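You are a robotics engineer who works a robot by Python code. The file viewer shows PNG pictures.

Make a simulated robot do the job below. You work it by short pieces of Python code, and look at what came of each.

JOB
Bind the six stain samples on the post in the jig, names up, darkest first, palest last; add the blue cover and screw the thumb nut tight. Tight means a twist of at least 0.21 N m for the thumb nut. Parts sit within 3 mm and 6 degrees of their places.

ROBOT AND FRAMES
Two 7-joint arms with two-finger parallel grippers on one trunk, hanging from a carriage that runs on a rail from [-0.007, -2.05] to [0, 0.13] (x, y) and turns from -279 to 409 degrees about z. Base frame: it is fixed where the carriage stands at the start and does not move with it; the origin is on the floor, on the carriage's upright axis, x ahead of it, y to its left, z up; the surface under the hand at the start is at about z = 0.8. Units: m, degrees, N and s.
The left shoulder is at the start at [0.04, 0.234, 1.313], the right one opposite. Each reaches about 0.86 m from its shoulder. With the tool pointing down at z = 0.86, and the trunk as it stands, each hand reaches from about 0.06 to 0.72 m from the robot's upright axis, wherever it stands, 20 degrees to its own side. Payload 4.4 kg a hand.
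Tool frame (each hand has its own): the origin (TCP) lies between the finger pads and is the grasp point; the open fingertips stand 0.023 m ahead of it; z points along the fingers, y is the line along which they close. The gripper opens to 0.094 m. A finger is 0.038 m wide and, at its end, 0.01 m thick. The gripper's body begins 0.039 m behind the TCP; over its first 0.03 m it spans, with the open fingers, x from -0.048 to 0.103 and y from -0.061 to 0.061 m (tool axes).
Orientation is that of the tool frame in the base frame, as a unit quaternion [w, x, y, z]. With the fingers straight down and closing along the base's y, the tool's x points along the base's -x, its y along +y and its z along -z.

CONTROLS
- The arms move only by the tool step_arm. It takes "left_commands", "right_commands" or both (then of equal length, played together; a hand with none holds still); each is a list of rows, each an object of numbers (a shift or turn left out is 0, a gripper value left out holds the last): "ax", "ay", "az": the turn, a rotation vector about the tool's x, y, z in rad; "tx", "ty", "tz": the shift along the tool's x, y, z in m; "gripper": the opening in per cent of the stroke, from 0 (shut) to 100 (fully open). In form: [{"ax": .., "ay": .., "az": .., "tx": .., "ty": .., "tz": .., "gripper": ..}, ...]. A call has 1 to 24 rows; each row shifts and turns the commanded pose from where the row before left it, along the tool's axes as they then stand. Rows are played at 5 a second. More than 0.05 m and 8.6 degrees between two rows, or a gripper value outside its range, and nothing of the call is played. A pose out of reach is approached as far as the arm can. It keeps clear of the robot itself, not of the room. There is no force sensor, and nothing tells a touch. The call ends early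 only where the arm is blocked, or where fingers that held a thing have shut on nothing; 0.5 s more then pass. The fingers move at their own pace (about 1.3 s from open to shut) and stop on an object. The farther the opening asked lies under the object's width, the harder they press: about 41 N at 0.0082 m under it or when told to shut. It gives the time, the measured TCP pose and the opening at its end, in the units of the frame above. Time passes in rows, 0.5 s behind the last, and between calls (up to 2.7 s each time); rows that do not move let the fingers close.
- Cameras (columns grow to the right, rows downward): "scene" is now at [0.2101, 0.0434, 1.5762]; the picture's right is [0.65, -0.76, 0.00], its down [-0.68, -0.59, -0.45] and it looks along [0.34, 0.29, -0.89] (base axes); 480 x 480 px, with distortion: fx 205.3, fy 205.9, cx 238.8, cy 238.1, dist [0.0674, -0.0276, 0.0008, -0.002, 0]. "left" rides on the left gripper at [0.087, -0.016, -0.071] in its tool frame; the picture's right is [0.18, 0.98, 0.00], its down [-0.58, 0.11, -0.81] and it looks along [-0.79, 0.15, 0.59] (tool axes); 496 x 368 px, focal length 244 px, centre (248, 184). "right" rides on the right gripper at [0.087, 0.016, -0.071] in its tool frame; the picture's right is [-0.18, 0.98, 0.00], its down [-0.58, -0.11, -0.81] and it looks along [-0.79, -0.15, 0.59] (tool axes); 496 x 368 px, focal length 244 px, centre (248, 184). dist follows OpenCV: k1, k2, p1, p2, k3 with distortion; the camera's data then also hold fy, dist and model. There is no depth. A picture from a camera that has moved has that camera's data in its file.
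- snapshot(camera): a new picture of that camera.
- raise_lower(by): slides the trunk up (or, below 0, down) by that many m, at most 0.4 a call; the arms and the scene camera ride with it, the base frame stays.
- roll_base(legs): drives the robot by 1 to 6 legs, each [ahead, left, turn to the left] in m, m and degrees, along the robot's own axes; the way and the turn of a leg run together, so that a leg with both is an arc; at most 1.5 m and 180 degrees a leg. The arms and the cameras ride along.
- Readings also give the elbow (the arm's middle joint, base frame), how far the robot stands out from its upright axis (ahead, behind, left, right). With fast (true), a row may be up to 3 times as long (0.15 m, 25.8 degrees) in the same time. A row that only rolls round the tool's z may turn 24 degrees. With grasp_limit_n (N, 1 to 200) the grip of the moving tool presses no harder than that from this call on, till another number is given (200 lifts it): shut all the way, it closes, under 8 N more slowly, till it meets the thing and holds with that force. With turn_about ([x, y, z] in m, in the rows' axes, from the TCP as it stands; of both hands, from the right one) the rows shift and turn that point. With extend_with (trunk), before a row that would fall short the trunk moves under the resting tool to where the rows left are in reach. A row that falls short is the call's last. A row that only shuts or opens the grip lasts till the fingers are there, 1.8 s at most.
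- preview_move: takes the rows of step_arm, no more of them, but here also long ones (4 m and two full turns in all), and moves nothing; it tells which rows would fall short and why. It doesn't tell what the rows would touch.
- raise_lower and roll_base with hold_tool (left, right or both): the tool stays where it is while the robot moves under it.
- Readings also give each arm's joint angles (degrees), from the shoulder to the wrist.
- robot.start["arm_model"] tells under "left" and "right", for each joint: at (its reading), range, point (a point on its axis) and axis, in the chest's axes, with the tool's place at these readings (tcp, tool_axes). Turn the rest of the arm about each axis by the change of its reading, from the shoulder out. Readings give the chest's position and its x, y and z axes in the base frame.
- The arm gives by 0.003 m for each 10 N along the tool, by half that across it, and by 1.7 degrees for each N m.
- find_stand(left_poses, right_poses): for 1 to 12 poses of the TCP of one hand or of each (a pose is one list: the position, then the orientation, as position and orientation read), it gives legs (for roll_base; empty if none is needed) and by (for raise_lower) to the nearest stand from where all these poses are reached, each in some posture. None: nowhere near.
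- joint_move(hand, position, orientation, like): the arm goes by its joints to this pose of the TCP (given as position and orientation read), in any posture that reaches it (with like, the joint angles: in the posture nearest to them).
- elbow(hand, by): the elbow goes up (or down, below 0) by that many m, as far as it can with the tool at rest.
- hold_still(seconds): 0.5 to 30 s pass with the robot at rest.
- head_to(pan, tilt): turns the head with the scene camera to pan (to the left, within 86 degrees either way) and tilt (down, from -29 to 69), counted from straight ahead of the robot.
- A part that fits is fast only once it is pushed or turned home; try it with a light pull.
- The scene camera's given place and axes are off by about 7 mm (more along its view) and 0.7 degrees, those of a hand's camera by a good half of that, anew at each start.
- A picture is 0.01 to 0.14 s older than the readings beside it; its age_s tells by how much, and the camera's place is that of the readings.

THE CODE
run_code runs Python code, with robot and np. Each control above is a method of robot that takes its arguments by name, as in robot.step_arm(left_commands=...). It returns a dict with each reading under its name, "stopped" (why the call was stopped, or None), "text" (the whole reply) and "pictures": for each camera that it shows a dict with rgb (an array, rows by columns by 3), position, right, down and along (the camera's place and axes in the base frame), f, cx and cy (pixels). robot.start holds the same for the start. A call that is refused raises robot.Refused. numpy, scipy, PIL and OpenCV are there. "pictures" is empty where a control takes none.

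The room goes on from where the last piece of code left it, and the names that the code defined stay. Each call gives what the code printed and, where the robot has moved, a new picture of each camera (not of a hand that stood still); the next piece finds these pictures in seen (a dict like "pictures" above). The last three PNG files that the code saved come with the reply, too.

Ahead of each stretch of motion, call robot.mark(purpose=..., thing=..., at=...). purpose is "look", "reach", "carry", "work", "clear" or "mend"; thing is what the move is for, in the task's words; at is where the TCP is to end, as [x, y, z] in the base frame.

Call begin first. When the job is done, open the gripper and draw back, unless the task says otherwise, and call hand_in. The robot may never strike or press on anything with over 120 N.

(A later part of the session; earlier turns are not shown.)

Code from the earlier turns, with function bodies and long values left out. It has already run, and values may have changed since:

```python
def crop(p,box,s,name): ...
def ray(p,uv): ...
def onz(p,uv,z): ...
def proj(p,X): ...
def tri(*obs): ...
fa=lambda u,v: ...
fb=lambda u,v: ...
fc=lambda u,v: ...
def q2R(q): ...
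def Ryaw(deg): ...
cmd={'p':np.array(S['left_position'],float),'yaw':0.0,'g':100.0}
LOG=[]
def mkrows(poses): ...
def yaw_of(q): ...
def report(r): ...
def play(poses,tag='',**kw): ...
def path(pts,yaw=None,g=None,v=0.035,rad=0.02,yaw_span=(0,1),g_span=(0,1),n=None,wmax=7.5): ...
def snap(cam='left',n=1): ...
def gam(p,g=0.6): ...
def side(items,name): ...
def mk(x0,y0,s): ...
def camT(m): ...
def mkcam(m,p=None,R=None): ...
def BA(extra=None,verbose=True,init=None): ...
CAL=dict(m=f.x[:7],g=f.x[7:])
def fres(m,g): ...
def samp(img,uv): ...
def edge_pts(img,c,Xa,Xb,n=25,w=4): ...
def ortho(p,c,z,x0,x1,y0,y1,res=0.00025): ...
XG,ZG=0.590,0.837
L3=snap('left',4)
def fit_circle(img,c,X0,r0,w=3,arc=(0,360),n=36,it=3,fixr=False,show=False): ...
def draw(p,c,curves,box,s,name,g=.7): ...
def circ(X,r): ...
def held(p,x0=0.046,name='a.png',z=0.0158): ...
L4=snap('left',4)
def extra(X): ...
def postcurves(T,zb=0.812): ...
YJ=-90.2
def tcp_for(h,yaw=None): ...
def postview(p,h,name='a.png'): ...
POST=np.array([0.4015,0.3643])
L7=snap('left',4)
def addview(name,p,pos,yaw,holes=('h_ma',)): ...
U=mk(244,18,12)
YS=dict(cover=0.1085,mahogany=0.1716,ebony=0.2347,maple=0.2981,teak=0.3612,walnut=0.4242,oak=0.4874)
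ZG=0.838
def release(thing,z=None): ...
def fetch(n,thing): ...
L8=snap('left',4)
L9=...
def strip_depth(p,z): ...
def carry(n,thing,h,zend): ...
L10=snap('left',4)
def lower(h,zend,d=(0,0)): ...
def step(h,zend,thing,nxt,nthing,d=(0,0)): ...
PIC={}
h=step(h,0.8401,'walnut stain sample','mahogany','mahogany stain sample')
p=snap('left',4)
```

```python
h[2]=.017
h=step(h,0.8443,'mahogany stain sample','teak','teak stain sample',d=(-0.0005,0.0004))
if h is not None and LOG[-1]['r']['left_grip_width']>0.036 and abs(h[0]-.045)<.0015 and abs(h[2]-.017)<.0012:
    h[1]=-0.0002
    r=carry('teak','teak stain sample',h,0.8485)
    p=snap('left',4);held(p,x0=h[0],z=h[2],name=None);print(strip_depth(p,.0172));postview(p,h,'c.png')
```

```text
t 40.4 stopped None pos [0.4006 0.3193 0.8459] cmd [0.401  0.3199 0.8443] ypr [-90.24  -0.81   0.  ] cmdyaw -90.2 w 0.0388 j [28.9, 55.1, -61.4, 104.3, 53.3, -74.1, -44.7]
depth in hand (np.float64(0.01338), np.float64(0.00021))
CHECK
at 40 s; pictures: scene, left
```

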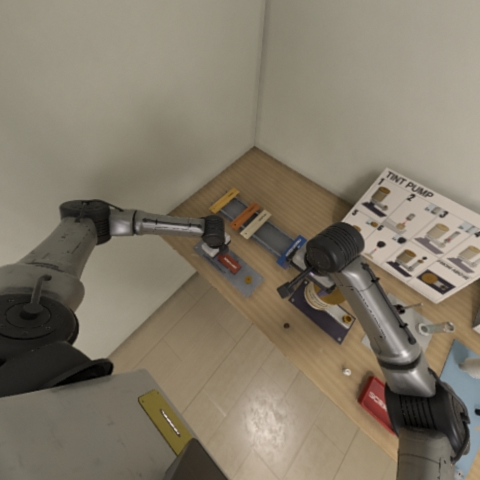

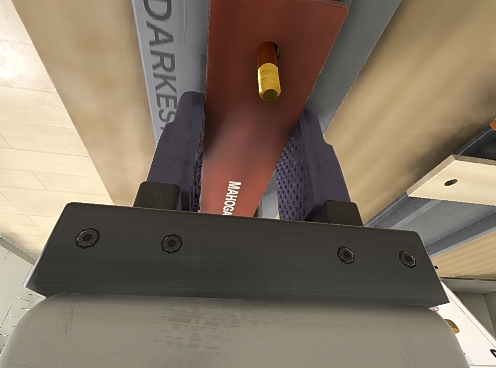

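```python
pj=snap('left',5)
pw=PIC['walnut stain sample'][0]
side([(gam(pj),(235,20,305,120),9),(gam(pw),(235,20,305,120),9)],'a.png')
side([(gam(pj),(170,0,360,230),3.4),(gam(p),(170,0,360,230),3.4)],'b.png')
print({a:b for a,b in pj.items() if a!='rgb'})
sc1=snap('scene',5);crop(sc1,(185,210,275,300),10,'c.png')
```

```text
{'position': array([0.3862, 0.4081, 0.916 ]), 'right': array([ 0.9834,  0.1812, -0.001 ]), 'down': array([ 0.1064, -0.5729,  0.8127]), 'along': array([ 0.1468, -0.7994, -0.5827]), 'f': 243.5, 'cx': 248.0, 'cy': 184.0, 'age_s': 0.037}
at 40 s; pictures: a.png, b.png, c.png
```

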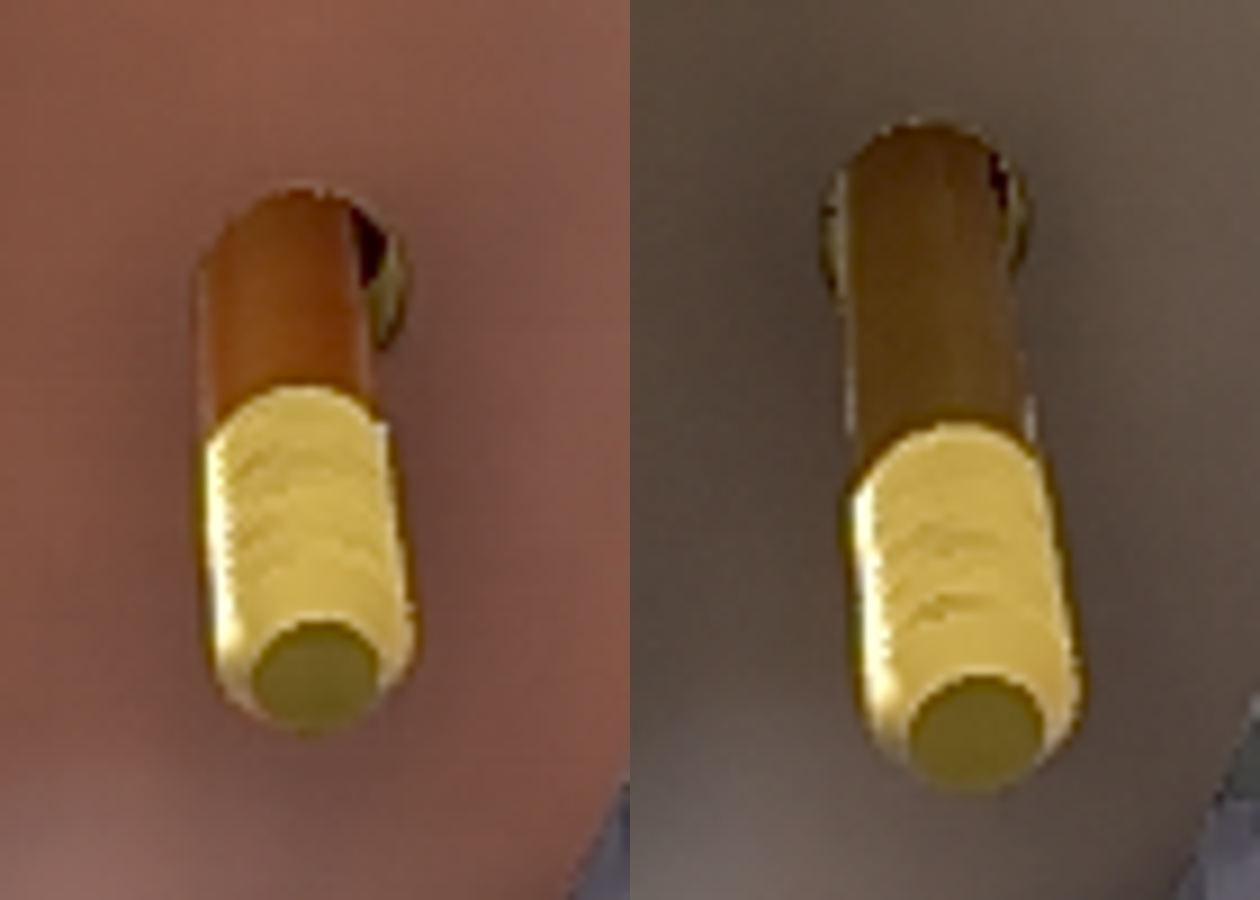

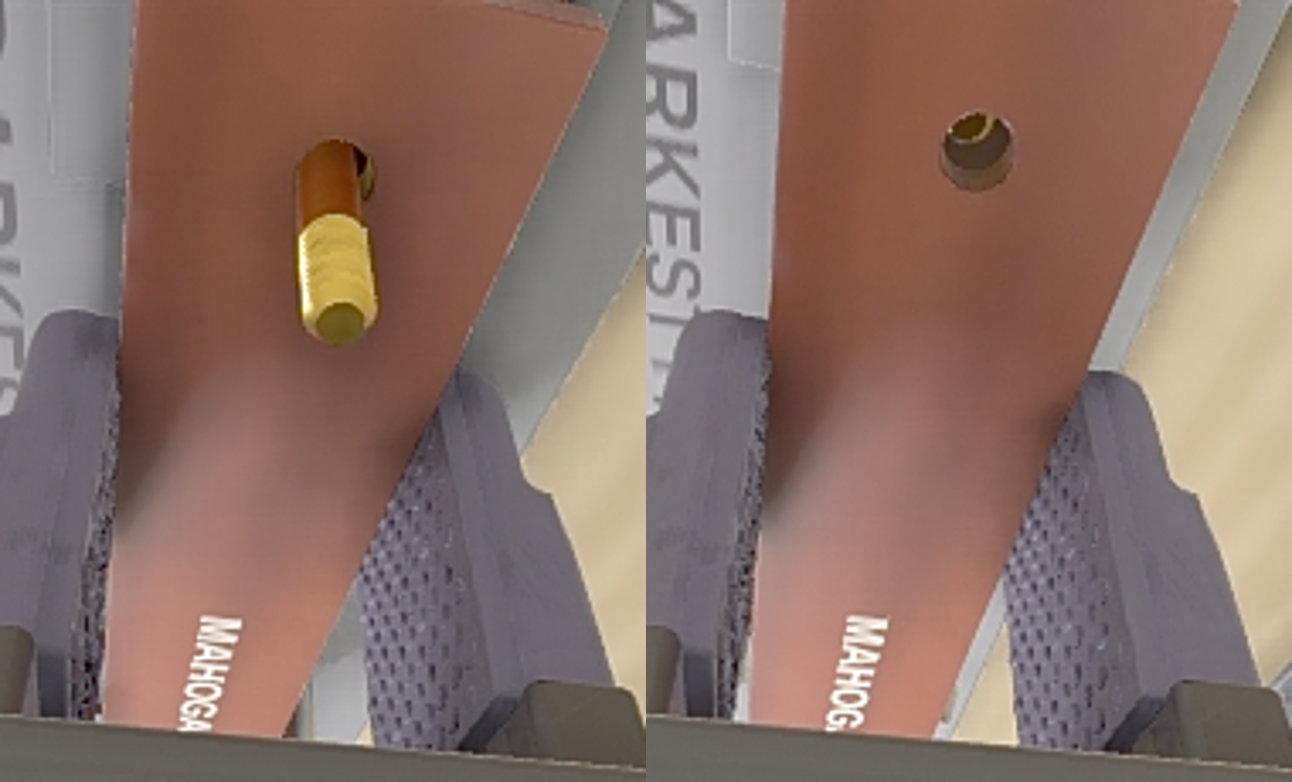

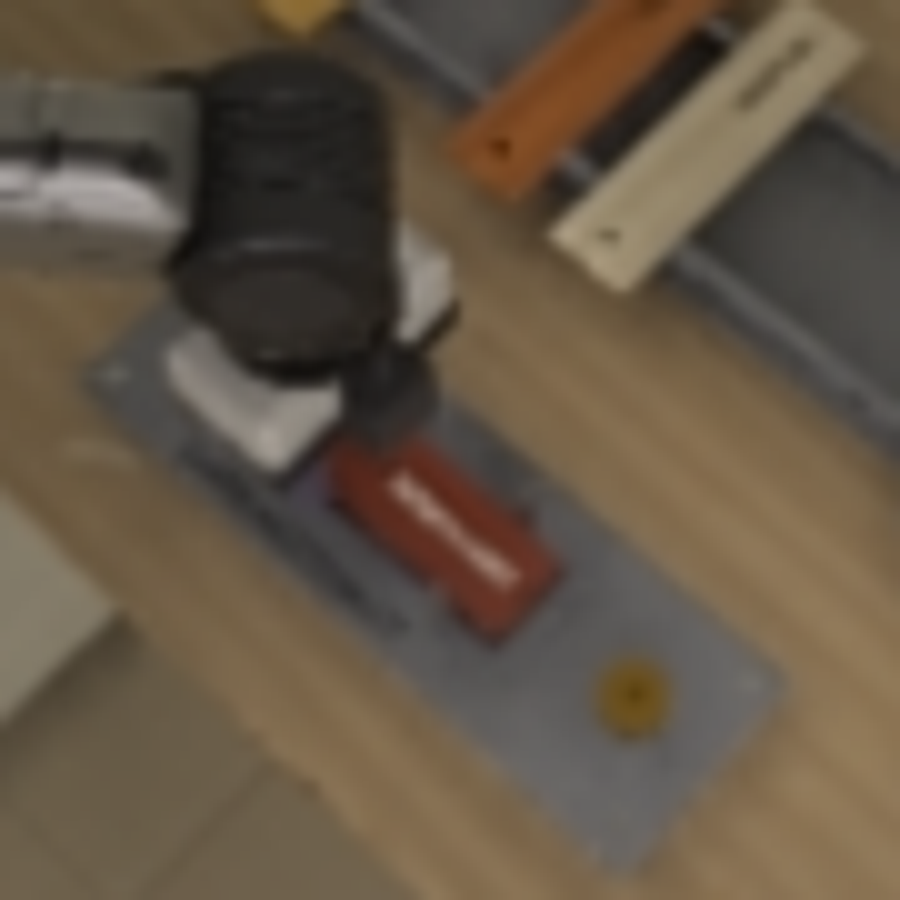

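```python
release('mahogany stain sample');q=snap('left',4);print('after release',strip_depth(q,.0185));PIC['mahogany stain sample']=(pj,q,dict(cmd))
qw=PIC['walnut stain sample'][1]
side([(gam(q),(130,0,380,230),2.5),(gam(qw),(130,0,380,230),2.5)],'a.png')
def tipfit(p,cm,name=None):
    c=mkcam(CAL['m'],cm['p'],Ryaw(cm['yaw']));T=np.r_[POST,CAL['X']['tip'][2]]
    X,r,sd=fit_circle(p['rgb'],c,T,.0019,w=3,arc=(0,180));X,r,sd=fit_circle(p['rgb'],c,X,.0019,w=2,arc=(-30,210));print('tip in cmd frame',X,round(r,5),round(sd,5));return X
tipfit(q,cmd);tipfit(qw,PIC['walnut stain sample'][2]);tipfit(pw,PIC['walnut stain sample'][2]);tipfit(L8,dict(p=np.array([.4014,.319,.8355]),yaw=YJ))
```

```text
t 41.1 stopped None pos [0.4015 0.3199 0.8438] cmd [0.401  0.3199 0.8443] ypr [-90.24   0.     0.16] cmdyaw -90.2 w 0.053 j [28.9, 54.9, -61.7, 104.2, 52.5, -74.4, -44.3]
after release (np.float64(0.01682), np.float64(0.00014))
tip in cmd frame [0.4015 0.3649 0.8564] 0.00213 0.00016
tip in cmd frame [0.4012 0.3651 0.8564] 0.00195 7e-05
tip in cmd frame [0.4011 0.365  0.8564] 0.00201 6e-05
tip in cmd frame [0.4021 0.3631 0.8564] 0.00203 3e-05
at 41 s; pictures: scene, left, a.png
```

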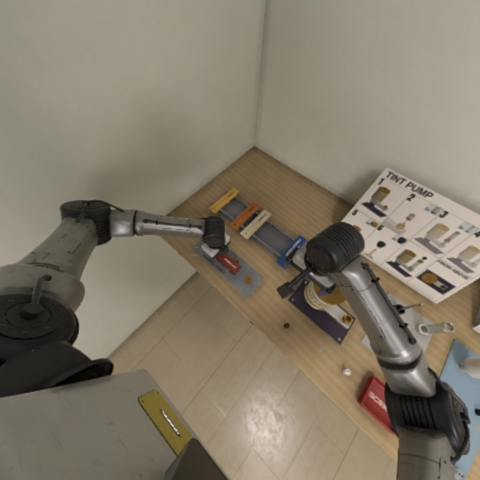

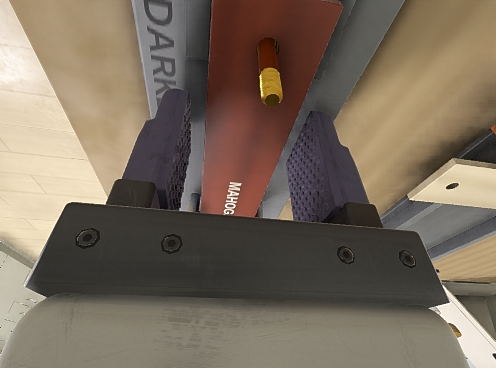

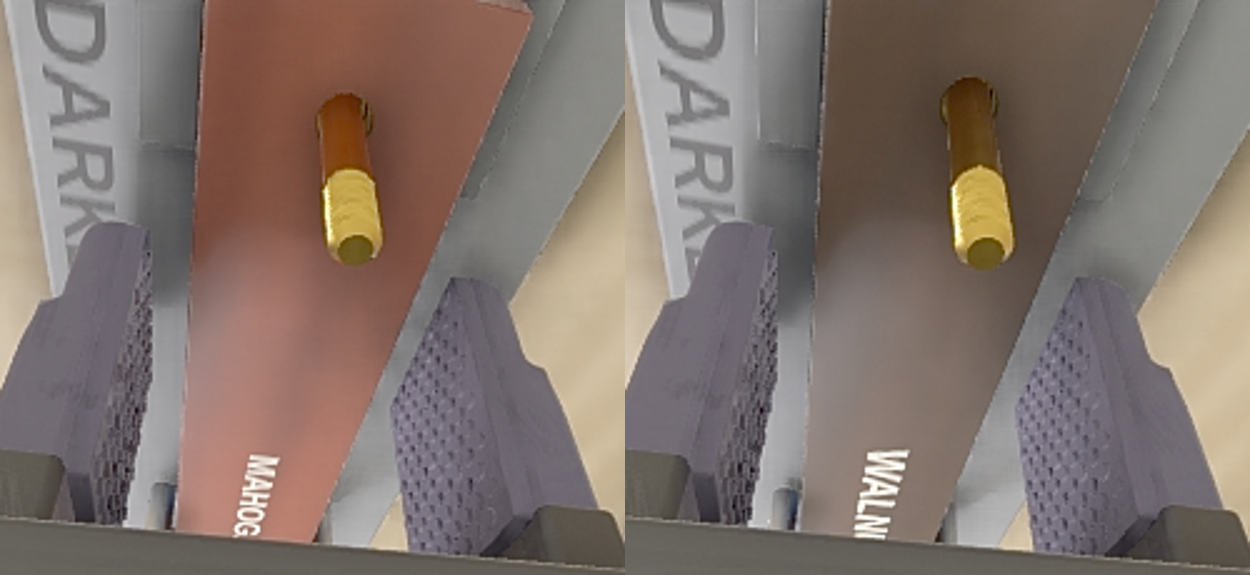

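```python
q2=snap('left',6);print(strip_depth(q2,.0185),strip_depth(q2,.017),np.abs(q2['rgb'].astype(float)-q['rgb']).mean())
def widths(p,z=.018):
    c=mkcam(CAL['m']);img=gam(p);o=[]
    for xa,xb in((.055,.04),(.04,.025),(.025,.005),(.005,-.02),(-.02,-.055)):
        ys=[np.median([onz(c,q,z)[1] for q in edge_pts(img,c,[xa,y,z],[xb,y,z],w=3,n=20)]) for y in(-.02,.02)]
        o.append([(xa+xb)/2,ys[0],ys[1],c['position'][2]+(z-c['position'][2])*0.0399/(ys[1]-ys[0])])
    return np.array(o)*1000
for nm,pp in(('mah',q2),('wal',qw),('eb',L8),('mah held',p)):print(nm);print(widths(pp).round(2))
side([(gam(q2),(240,0,360,120),6),(gam(qw),(240,0,360,120),6)],'a.png')
side([(gam(q2),(180,140,290,225),6),(gam(qw),(180,140,290,225),6)],'b.png')
```

```text
(np.float64(0.01681), np.float64(0.00014)) (np.float64(0.0168), np.float64(0.00013)) 5.393892078658252
mah
[[ 47.5  -19.91  20.59  16.67]
 [ 32.5  -19.82  20.36  17.37]
 [ 15.   -19.69  20.48  17.4 ]
 [ -7.5  -19.64  20.44  17.59]
 [-37.5  -19.71  20.37  17.61]]
wal
[[ 47.5  -20.23  19.28  18.87]
 [ 32.5  -19.88  19.34  19.55]
 [ 15.   -19.85  19.5   19.25]
 [ -7.5  -19.71  19.48  19.63]
 [-37.5  -19.38  19.45  20.46]]
eb
[[ 47.5  -20.09  19.86  17.9 ]
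 [ 32.5  -19.99  19.9   18.04]
 [ 15.   -19.84  20.02  18.08]
 [ -7.5  -19.62  19.97  18.7 ]
 [-37.5  -19.77  19.97  18.35]]
mah held
[[ 47.5  -20.12  20.04  17.43]
 [ 32.5  -20.09  20.11  17.33]
 [ 15.   -20.02  20.2   17.28]
 [ -7.5  -20.07  20.74  16.01]
 [-37.5  -20.24  20.18  16.84]]
at 41 s; pictures: a.png, b.png
```

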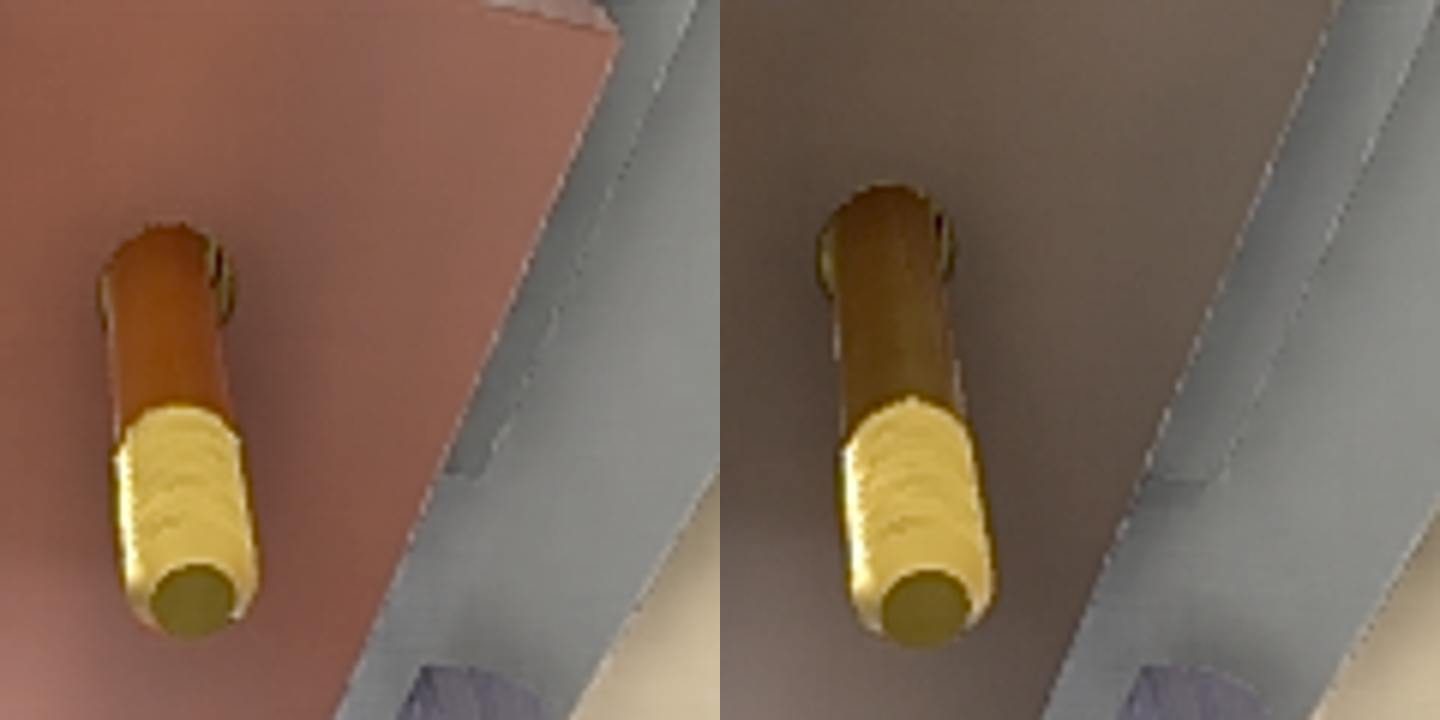

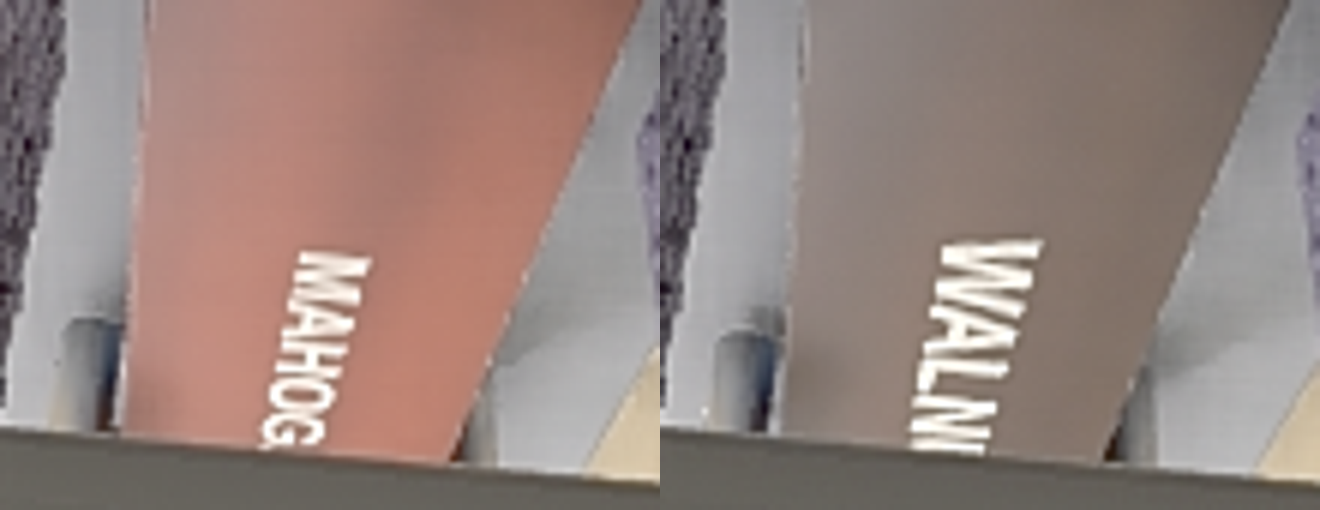

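```python
def fetch(n,thing):
    robot.mark(purpose='reach',thing=thing,at=[XG,YS[n],ZG])
    p=cmd['p']
    ps=path([[p[0],p[1],0.90],[XG,YS[n],0.885],[XG,YS[n],0.85]],yaw=0.0,yaw_span=(.12,.93),rad=0.022,wmax=8.3)
    ps=ps[:-1]+[([XG,YS[n],z],0.0,None) for z in(0.847,0.841,ZG)]
    ps+=[(ps[-1][0],0.0,None),(ps[-1][0],0.0,0)]
    return play(ps,'grasp_'+n,grasp_limit_n=38)
def tip_at(uv): return onz(mkcam(CAL['m'],cmd['p'],Ryaw(cmd['yaw'])),uv,CAL['X']['tip'][2])
print(tip_at((272,100)))
POST=np.array([0.4013,0.3643])
def take_over(n,thing,h,zend):
    global p
    if h is not None and LOG[-1]['r']['left_grip_width']>0.035 and abs(h[0]-.045)<.0015 and abs(h[2]-.017)<.0015:
        h[1]=-0.0002
        r=carry(n,thing,h,zend)
        p=snap('left',4);held(p,x0=h[0],z=h[2],name=None);print(strip_depth(p,.0172));postview(p,h,'c.png')
fetch('teak','teak stain sample');g=snap('left',4);z=strip_depth(g,.0172)[0];h=held(g,x0=.0448,z=z,name='b.png')
take_over('teak','teak stain sample',h,0.8495)
```

```text
[0.4011 0.3628 0.8564]
t 46.4 stopped None pos [0.5894 0.3604 0.8372] cmd [0.59   0.3612 0.838 ] ypr [-0.34  0.11 -0.23] cmdyaw 0.0 w 0.039 j [42.1, 31.5, -46.1, 56.8, 50.3, -79.0, 13.1]
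edges deg [-0.13 -0.35] y [np.float64(-0.02025), np.float64(0.01961)] hole [ 0.0451 -0.0003  0.0164] r 0.00376 sd 0.00011
t 51.0 stopped None pos [0.4017 0.3196 0.8808] cmd [0.4013 0.3192 0.88  ] ypr [-90.32   0.08   0.08] cmdyaw -90.2 w 0.039 j [30.9, 57.0, -60.6, 108.7, 54.9, -78.1, -43.0]
edges deg [ 0.34 -0.26] y [np.float64(-0.01998), np.float64(0.01945)] hole [ 0.0451 -0.0003  0.0164] r 0.00378 sd 0.0001
(np.float64(0.01731), np.float64(-9e-05))
at 51 s; pictures: scene, left, b.png, c.png
```

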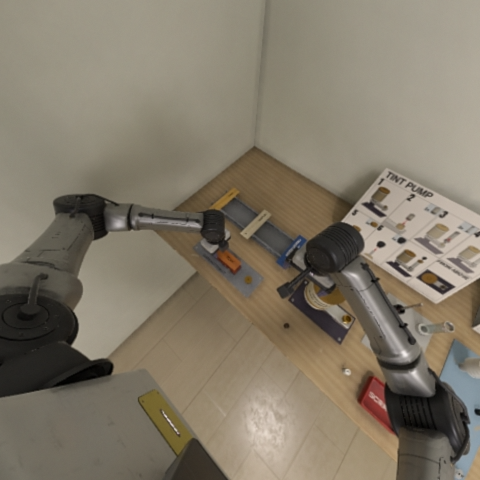

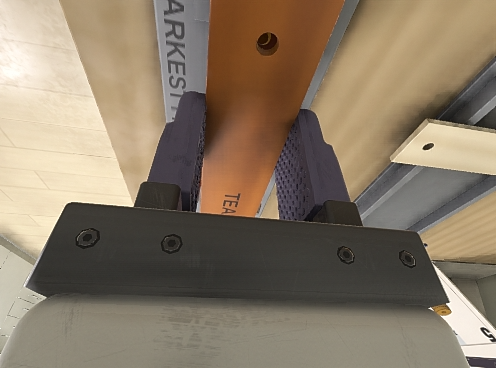

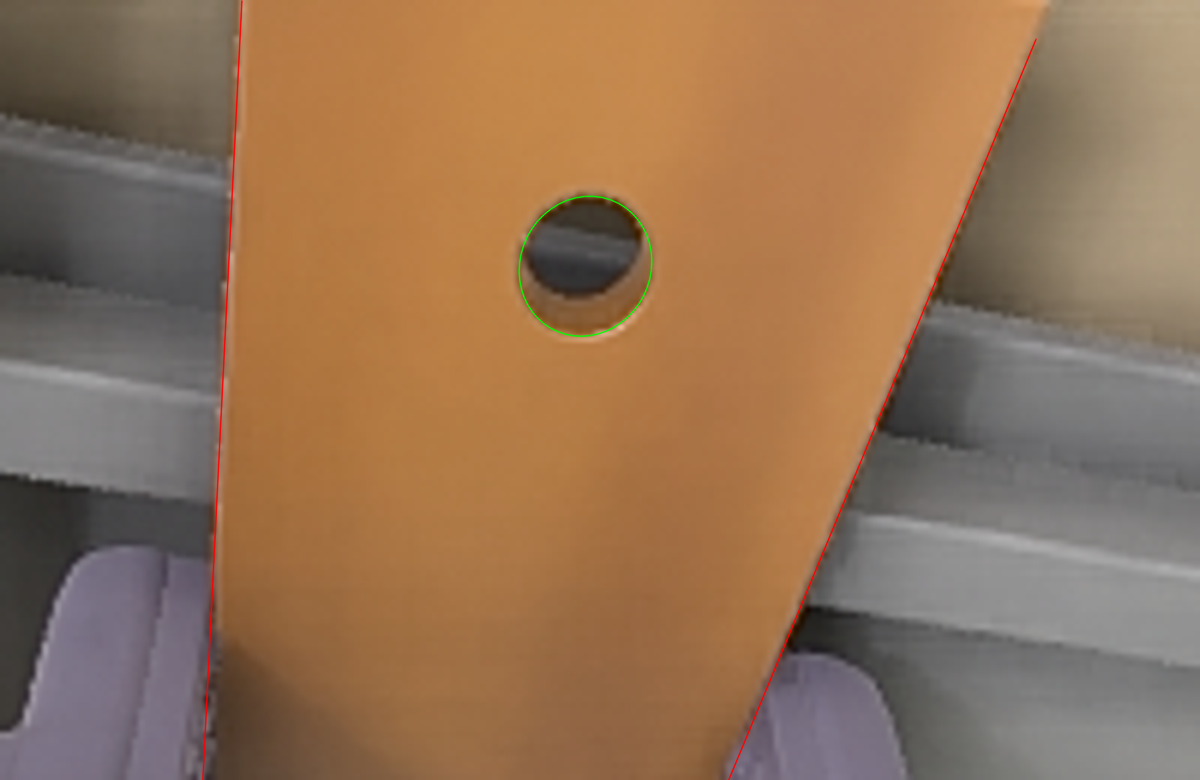

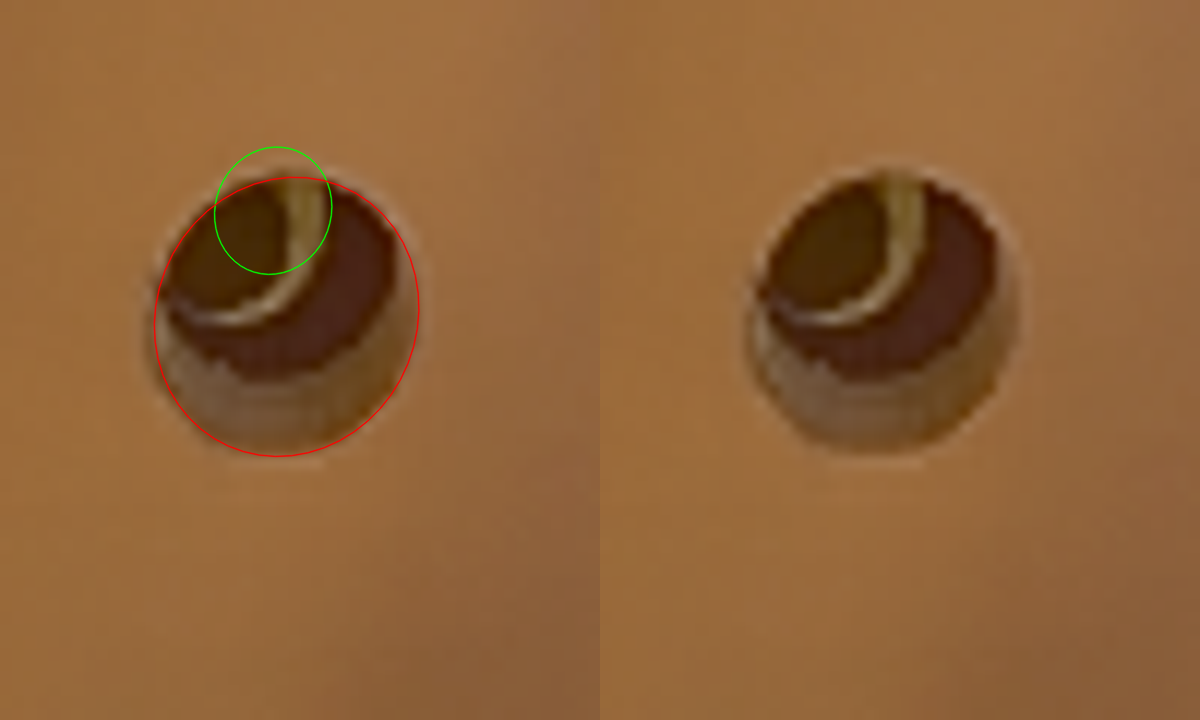

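```python
def off(uv,h):
    T=tip_at(U(*uv));hw=cmd['p']+Ryaw(cmd['yaw']).apply(h);print('tip in cmd',T,'tip-hole mm',((T-hw)[:2]*1000).round(2));return (T-hw)[:2]
h[2]=.0168;h[0]=.04495
d=off((221,236),h)
xy=cmd['p'][:2]+d*0.95
r=play([([xy[0],xy[1],z],YJ,None) for z in(0.879,0.8775)],'trim')
p=snap('left',4);postview(p,h,'c.png')
```

```text
tip in cmd [0.3999 0.3634 0.8564] tip-hole mm [-1.36 -0.78]
t 51.7 stopped None pos [0.399  0.3174 0.8772] cmd [0.4    0.3184 0.8775] ypr [-90.32   0.08   0.08] cmdyaw -90.2 w 0.039 j [30.6, 56.8, -60.8, 108.8, 54.5, -77.9, -42.7]
at 52 s; pictures: scene, c.png
```

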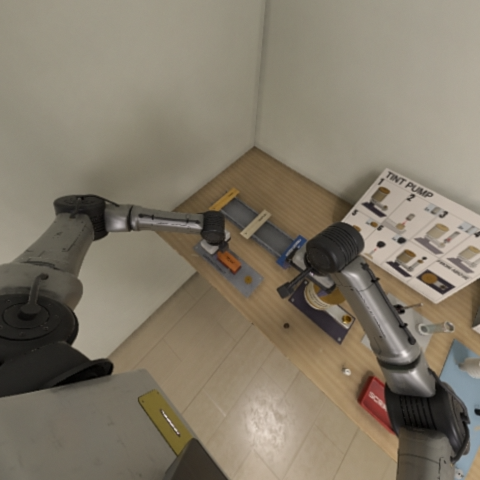

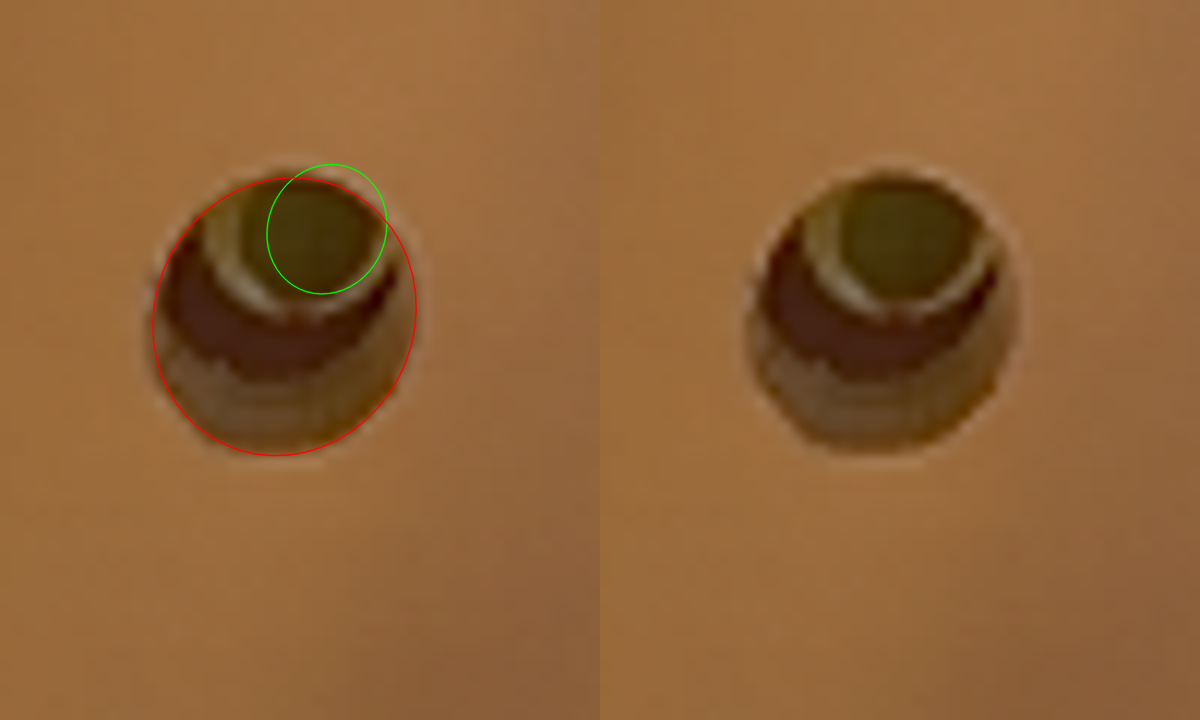

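```python
d=off((308,232),h)
def lower(h,zend,d=(0,0)):
    xy=cmd['p'][:2]+np.array(d)
    n=max(2,int(np.ceil((0.872-zend)/0.006)));f=np.linspace(0,1,n+1)[1:];f=0.6*(.5-.5*np.cos(np.pi*f))+.4*f
    zs=[z for z in(0.8785,0.8765,0.8745,0.872) if z<cmd['p'][2]]+list(0.872+(zend-0.872)*f)
    r=play([([xy[0],xy[1],z],YJ,None) for z in zs],'lower')
    p=snap('left',3);dz=strip_depth(p,h[2]);print('depth in hand',dz)
    ok=r['stopped'] is None and abs(dz[0]-h[2])<0.0015 and abs(r['left_position'][2]-zend)<0.003 and r['left_grip_width']>0.036
    return ok,p
h=step(h,0.8497,'teak stain sample','oak','oak stain sample',d=d*0.6)
POST=np.array([0.4010,0.3641])
take_over('oak','oak stain sample',h,0.8542)
```

```text
tip in cmd [0.4008 0.3641 0.8564] tip-hole mm [0.78 0.75]
t 53.5 stopped None pos [0.4017 0.3192 0.8523] cmd [0.4005 0.3189 0.8497] ypr [-90.49  -1.22   0.09] cmdyaw -90.2 w 0.039 j [29.2, 55.5, -61.3, 105.1, 53.8, -74.3, -44.8]
depth in hand (np.float64(0.01219), np.float64(0.00037))
CHECK
at 53 s; pictures: scene, left
```

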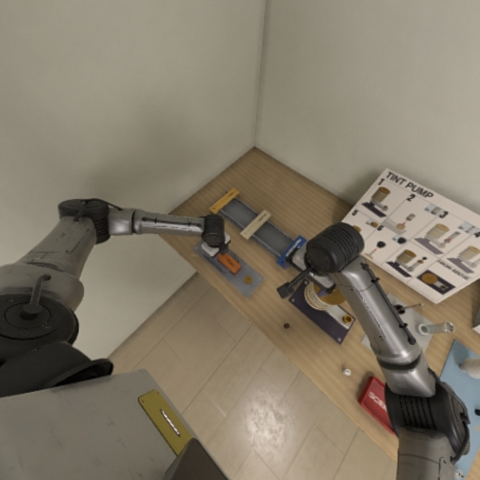

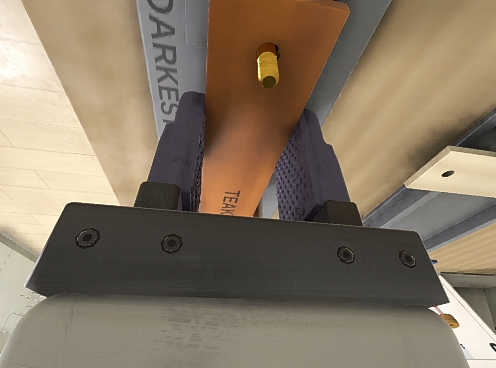

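```python
pj2=snap('left',4);ptrim=p
release('teak stain sample');q=snap('left',6);print('after release',strip_depth(q,.0185));PIC['teak stain sample']=(pj2,q,dict(cmd))
print(widths(q).round(2))
side([(gam(pj2),(240,0,360,120),6),(gam(q),(240,0,360,120),6)],'a.png')
side([(gam(pj2),(180,140,290,225),6),(gam(q),(180,140,290,225),6)],'b.png')
for l in LOG:
    r=l['r'];print(l['tag'],((np.array(r['left_position'])-l['cmd']['p'])*1000).round(1),r['chest position'],r['robot x, y, heading'],r['right_position'])
```

```text
t 54.4 stopped None pos [0.4015 0.3203 0.8498] cmd [0.4005 0.3189 0.8497] ypr [-90.32  -0.08  -0.08] cmdyaw -90.2 w 0.0528 j [29.3, 55.1, -61.7, 104.8, 53.0, -75.1, -44.3]
after release (np.float64(0.01768), np.float64(0.00053))
[[ 47.5  -19.46  20.63  17.59]
 [ 32.5  -19.39  20.5   18.02]
 [ 15.   -19.29  20.7   17.79]
 [ -7.5  -19.02  20.77  18.26]
 [-37.5  -19.08  20.87  17.89]]
overjig [-0.2  0.  -0.2] [0.0005, -0.0002, 1.3128] [-0.0006, 0.0011, -0.1] [0.4477, 0.0238, 1.0721]
pre_eb [-0.5 -0.1  0.8] [0.0006, -0.0003, 1.3128] [-0.0006, 0.0011, -0.1] [0.4478, 0.0237, 1.0721]
grasp_eb [ 0.2 -0.7 -0.3] [0.0005, -0.0002, 1.3128] [-0.0006, 0.0011, -0.1] [0.4477, 0.0237, 1.0721]
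carry_eb [-0.2 -1.2  1. ] [0.0005, -0.0002, 1.3125] [-0.0006, 0.0011, -0.1] [0.4478, 0.0237, 1.0721]
over_eb [-1.5 -0.6  0.7] [0.0005, -0.0002, 1.3125] [-0.0006, 0.0011, -0.1] [0.4477, 0.0238, 1.0721]
on_eb [ 0.6  0.2 -0.2] [0.0005, -0.0002, 1.3125] [-0.0006, 0.0011, -0.1] [0.4477, 0.0237, 1.0721]
down_eb [-0.2  0.1  2.4] [0.0005, -0.0, 1.3127] [-0.0006, 0.0011, -0.1] [0.4477, 0.0241, 1.0722]
release [-0.3  0.2 -0.6] [0.0005, -0.0002, 1.3125] [-0.0006, 0.0011, -0.1] [0.4477, 0.0237, 1.0721]
grasp_walnut [0.8 1.3 0.6] [0.0005, -0.0002, 1.3127] [-0.0006, 0.0011, -0.1] [0.4477, 0.0237, 1.0721]
carry_walnut [-0.5  0.1 -0.2] [0.0005, -0.0002, 1.3123] [-0.0006, 0.0011, -0.1] [0.4476, 0.0238, 1.0721]
lower [-0.2 -0.8 -0.8] [0.0005, -0.0002, 1.3123] [-0.0006, 0.0011, -0.1] [0.4477, 0.0237, 1.0721]
release [-0.3 -0.9 -0.8] [0.0005, -0.0002, 1.3123] [-0.0006, 0.0011, -0.1] [0.4477, 0.0237, 1.0721]
grasp_mahogany [-0.4 -0.7 -0.3] [0.0005, -0.0002, 1.3122] [-0.0006, 0.0011, -0.1] [0.4477, 0.0237, 1.0721]
carry_mahogany [-0.5 -0.6  0. ] [0.0005, -0.0002, 1.3123] [-0.0006, 0.0011, -0.1] [0.4477, 0.0238, 1.0721]
lower [-0.4 -0.6  1.6] [0.0006, -0.0001, 1.3123] [-0.0006, 0.0011, -0.1] [0.4478, 0.0239, 1.072]
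release [ 0.5  0.  -0.5] [0.0006, -0.0002, 1.3123] [-0.0006, 0.0011, -0.1] [0.4478, 0.0238, 1.0722]
grasp_teak [-0.6 -0.8 -0.8] [0.0005, -0.0002, 1.3123] [-0.0006, 0.0011, -0.1] [0.4477, 0.0237, 1.0721]
carry_teak [0.4 0.4 0.8] [0.0005, -0.0002, 1.313] [-0.0006, 0.0011, -0.1] [0.4477, 0.0238, 1.0721]
trim [-1.  -1.  -0.3] [0.0005, -0.0002, 1.313] [-0.0006, 0.0011, -0.1] [0.4477, 0.0238, 1.0721]
lower [1.2 0.3 2.6] [0.0006, 0.0002, 1.3129] [-0.0006, 0.0012, -0.1] [0.4479, 0.0241, 1.0718]
release [1.  1.4 0.1] [0.0005, -0.0002, 1.313] [-0.0006, 0.0011, -0.1] [0.4477, 0.0238, 1.0723]
at 54 s; pictures: scene, left, a.png, b.png
```

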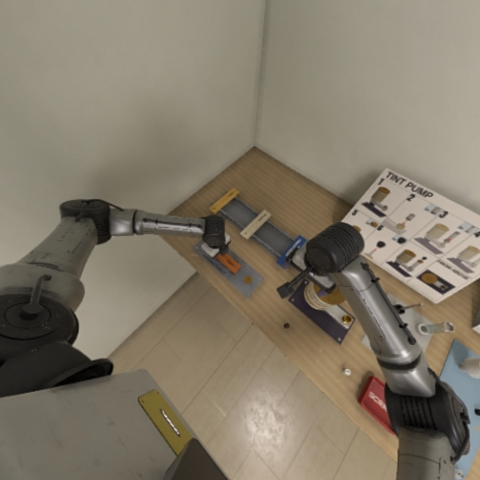

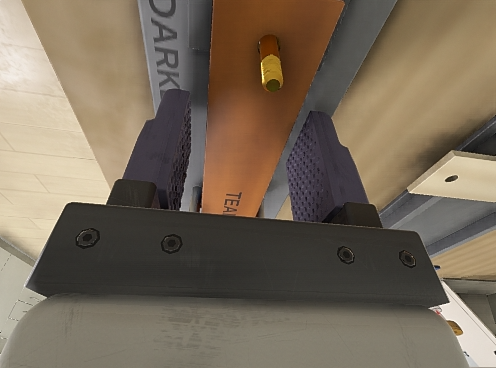

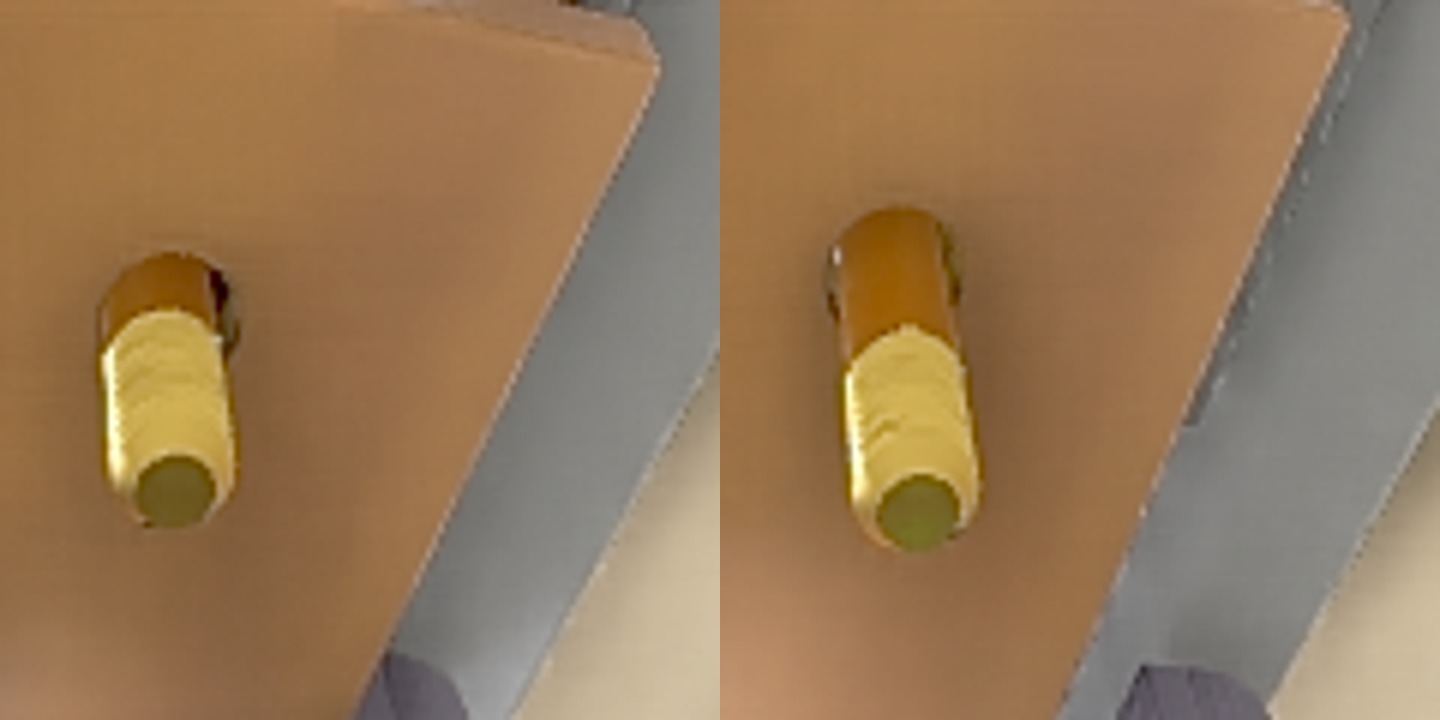

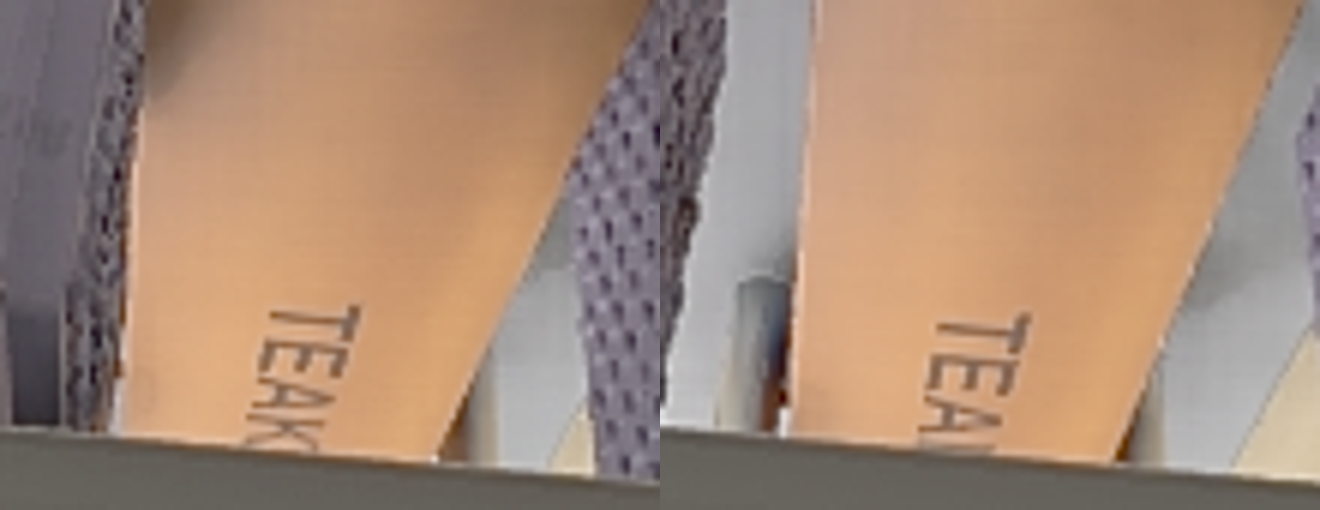

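```python
print(tip_at((273,85.5)))
POST=np.array([0.4013,0.3641])
def carry(n,thing,h,zend):
    xy=tcp_for(h);p=cmd['p']
    robot.mark(purpose='carry',thing=thing,at=[float(xy[0]),float(xy[1]),zend])
    ps=path([[p[0],p[1],0.90],[xy[0],xy[1],0.903],[xy[0],xy[1],0.886]],yaw=YJ,yaw_span=(.12,.9),rad=0.03,wmax=8.3)
    ps=ps[:-1]+[([xy[0],xy[1],z],YJ,None) for z in(0.8845,0.8825,0.881,0.8798,0.879)]
    return play(ps,'carry_'+n)
fetch('oak','oak stain sample');g=snap('left',4);z=strip_depth(g,.0172)[0]+.0003;h=held(g,x0=.0448,z=z,name='b.png')
take_over('oak','oak stain sample',h,0.855)
```

```text
[0.401  0.363  0.8564]
t 59.8 stopped None pos [0.5903 0.4864 0.8392] cmd [0.59   0.4874 0.838 ] ypr [-0.23 -0.11  0.  ] cmdyaw 0.0 w 0.0384 j [47.0, 35.2, -45.3, 38.4, 56.3, -73.0, -5.6]
edges deg [ 0.1  -0.04] y [np.float64(-0.0201), np.float64(0.01992)] hole [ 0.0449 -0.      0.0173] r 0.00376 sd 9e-05
t 64.7 stopped None pos [0.4019 0.3187 0.8792] cmd [0.4013 0.3192 0.879 ] ypr [-90.49   0.32  -0.  ] cmdyaw -90.2 w 0.0384 j [29.8, 56.7, -59.2, 108.8, 54.4, -78.9, -43.5]
edges deg [0.24 0.13] y [np.float64(-0.01977), np.float64(0.01988)] hole [ 0.0448 -0.0001  0.0173] r 0.00378 sd 9e-05
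(np.float64(0.01793), np.float64(9e-05))
at 65 s; pictures: scene, left, b.png, c.png
```

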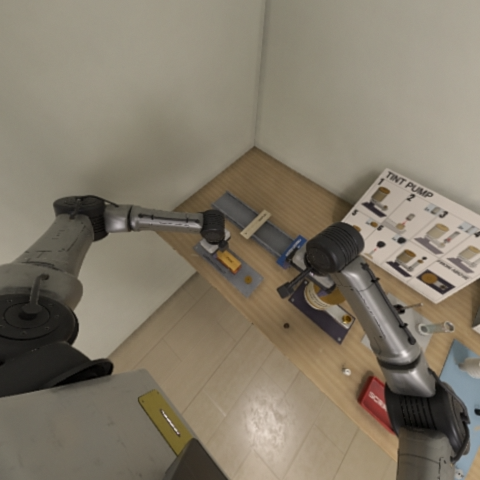

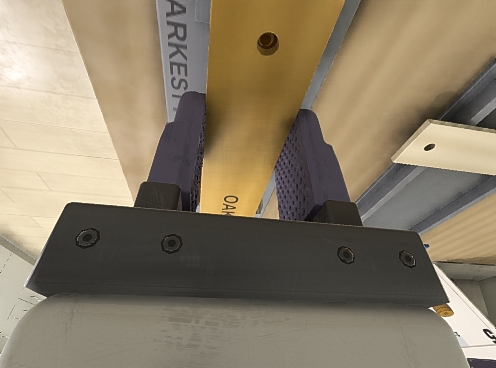

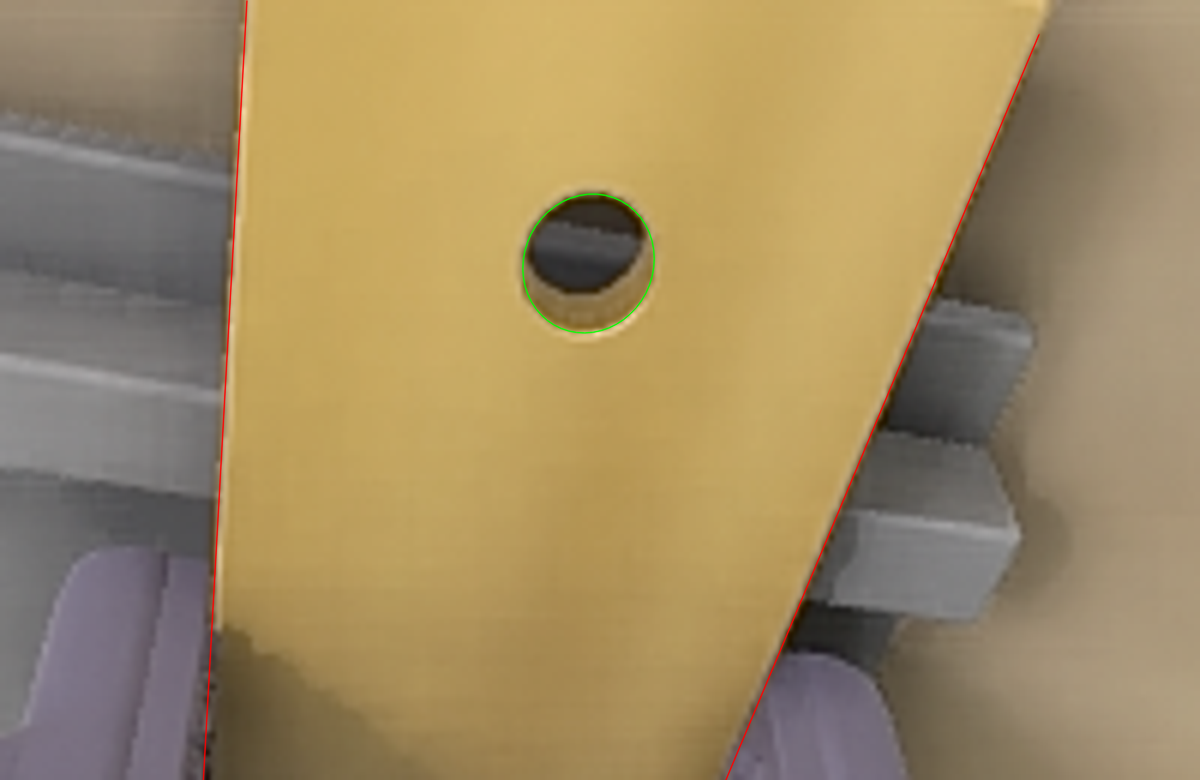

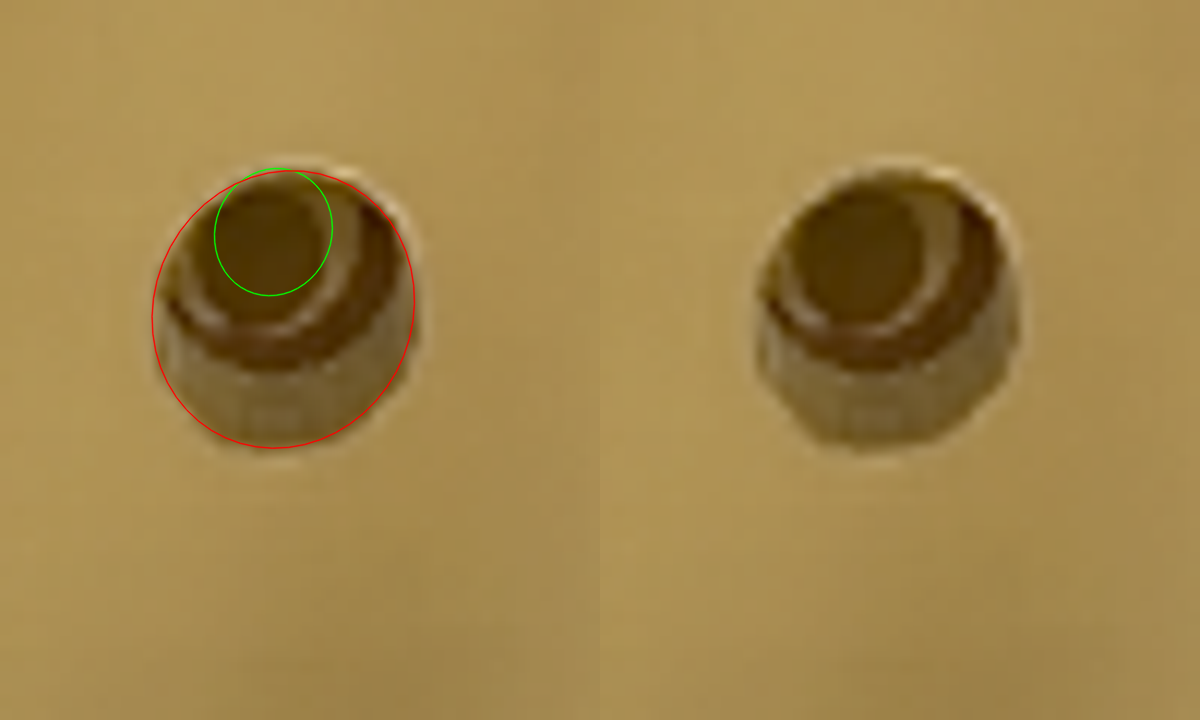

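```python
h=np.array([.0448,-.0001,.0175])
d=off((258,252),h)
xy=cmd['p'][:2]+d*0.6
r=play([([xy[0],xy[1],z],YJ,None) for z in(0.8787,0.878,0.877,0.876)],'trim')
p=snap('left',4);postview(p,h,'c.png');held(p,x0=h[0],z=h[2],name=None);print(strip_depth(p,.0172))
```

```text
tip in cmd [0.401  0.3635 0.8564] tip-hole mm [-0.41 -0.48]
t 65.8 stopped None pos [0.401  0.3196 0.8765] cmd [0.4011 0.3189 0.876 ] ypr [-90.49   0.32  -0.  ] cmdyaw -90.2 w 0.0384 j [29.6, 56.5, -59.3, 108.6, 54.1, -78.7, -43.5]
edges deg [0.27 0.13] y [np.float64(-0.01978), np.float64(0.01997)] hole [ 0.0448 -0.      0.0175] r 0.00377 sd 7e-05
(np.float64(0.01772), np.float64(0.00011))
at 66 s; pictures: scene, c.png
```

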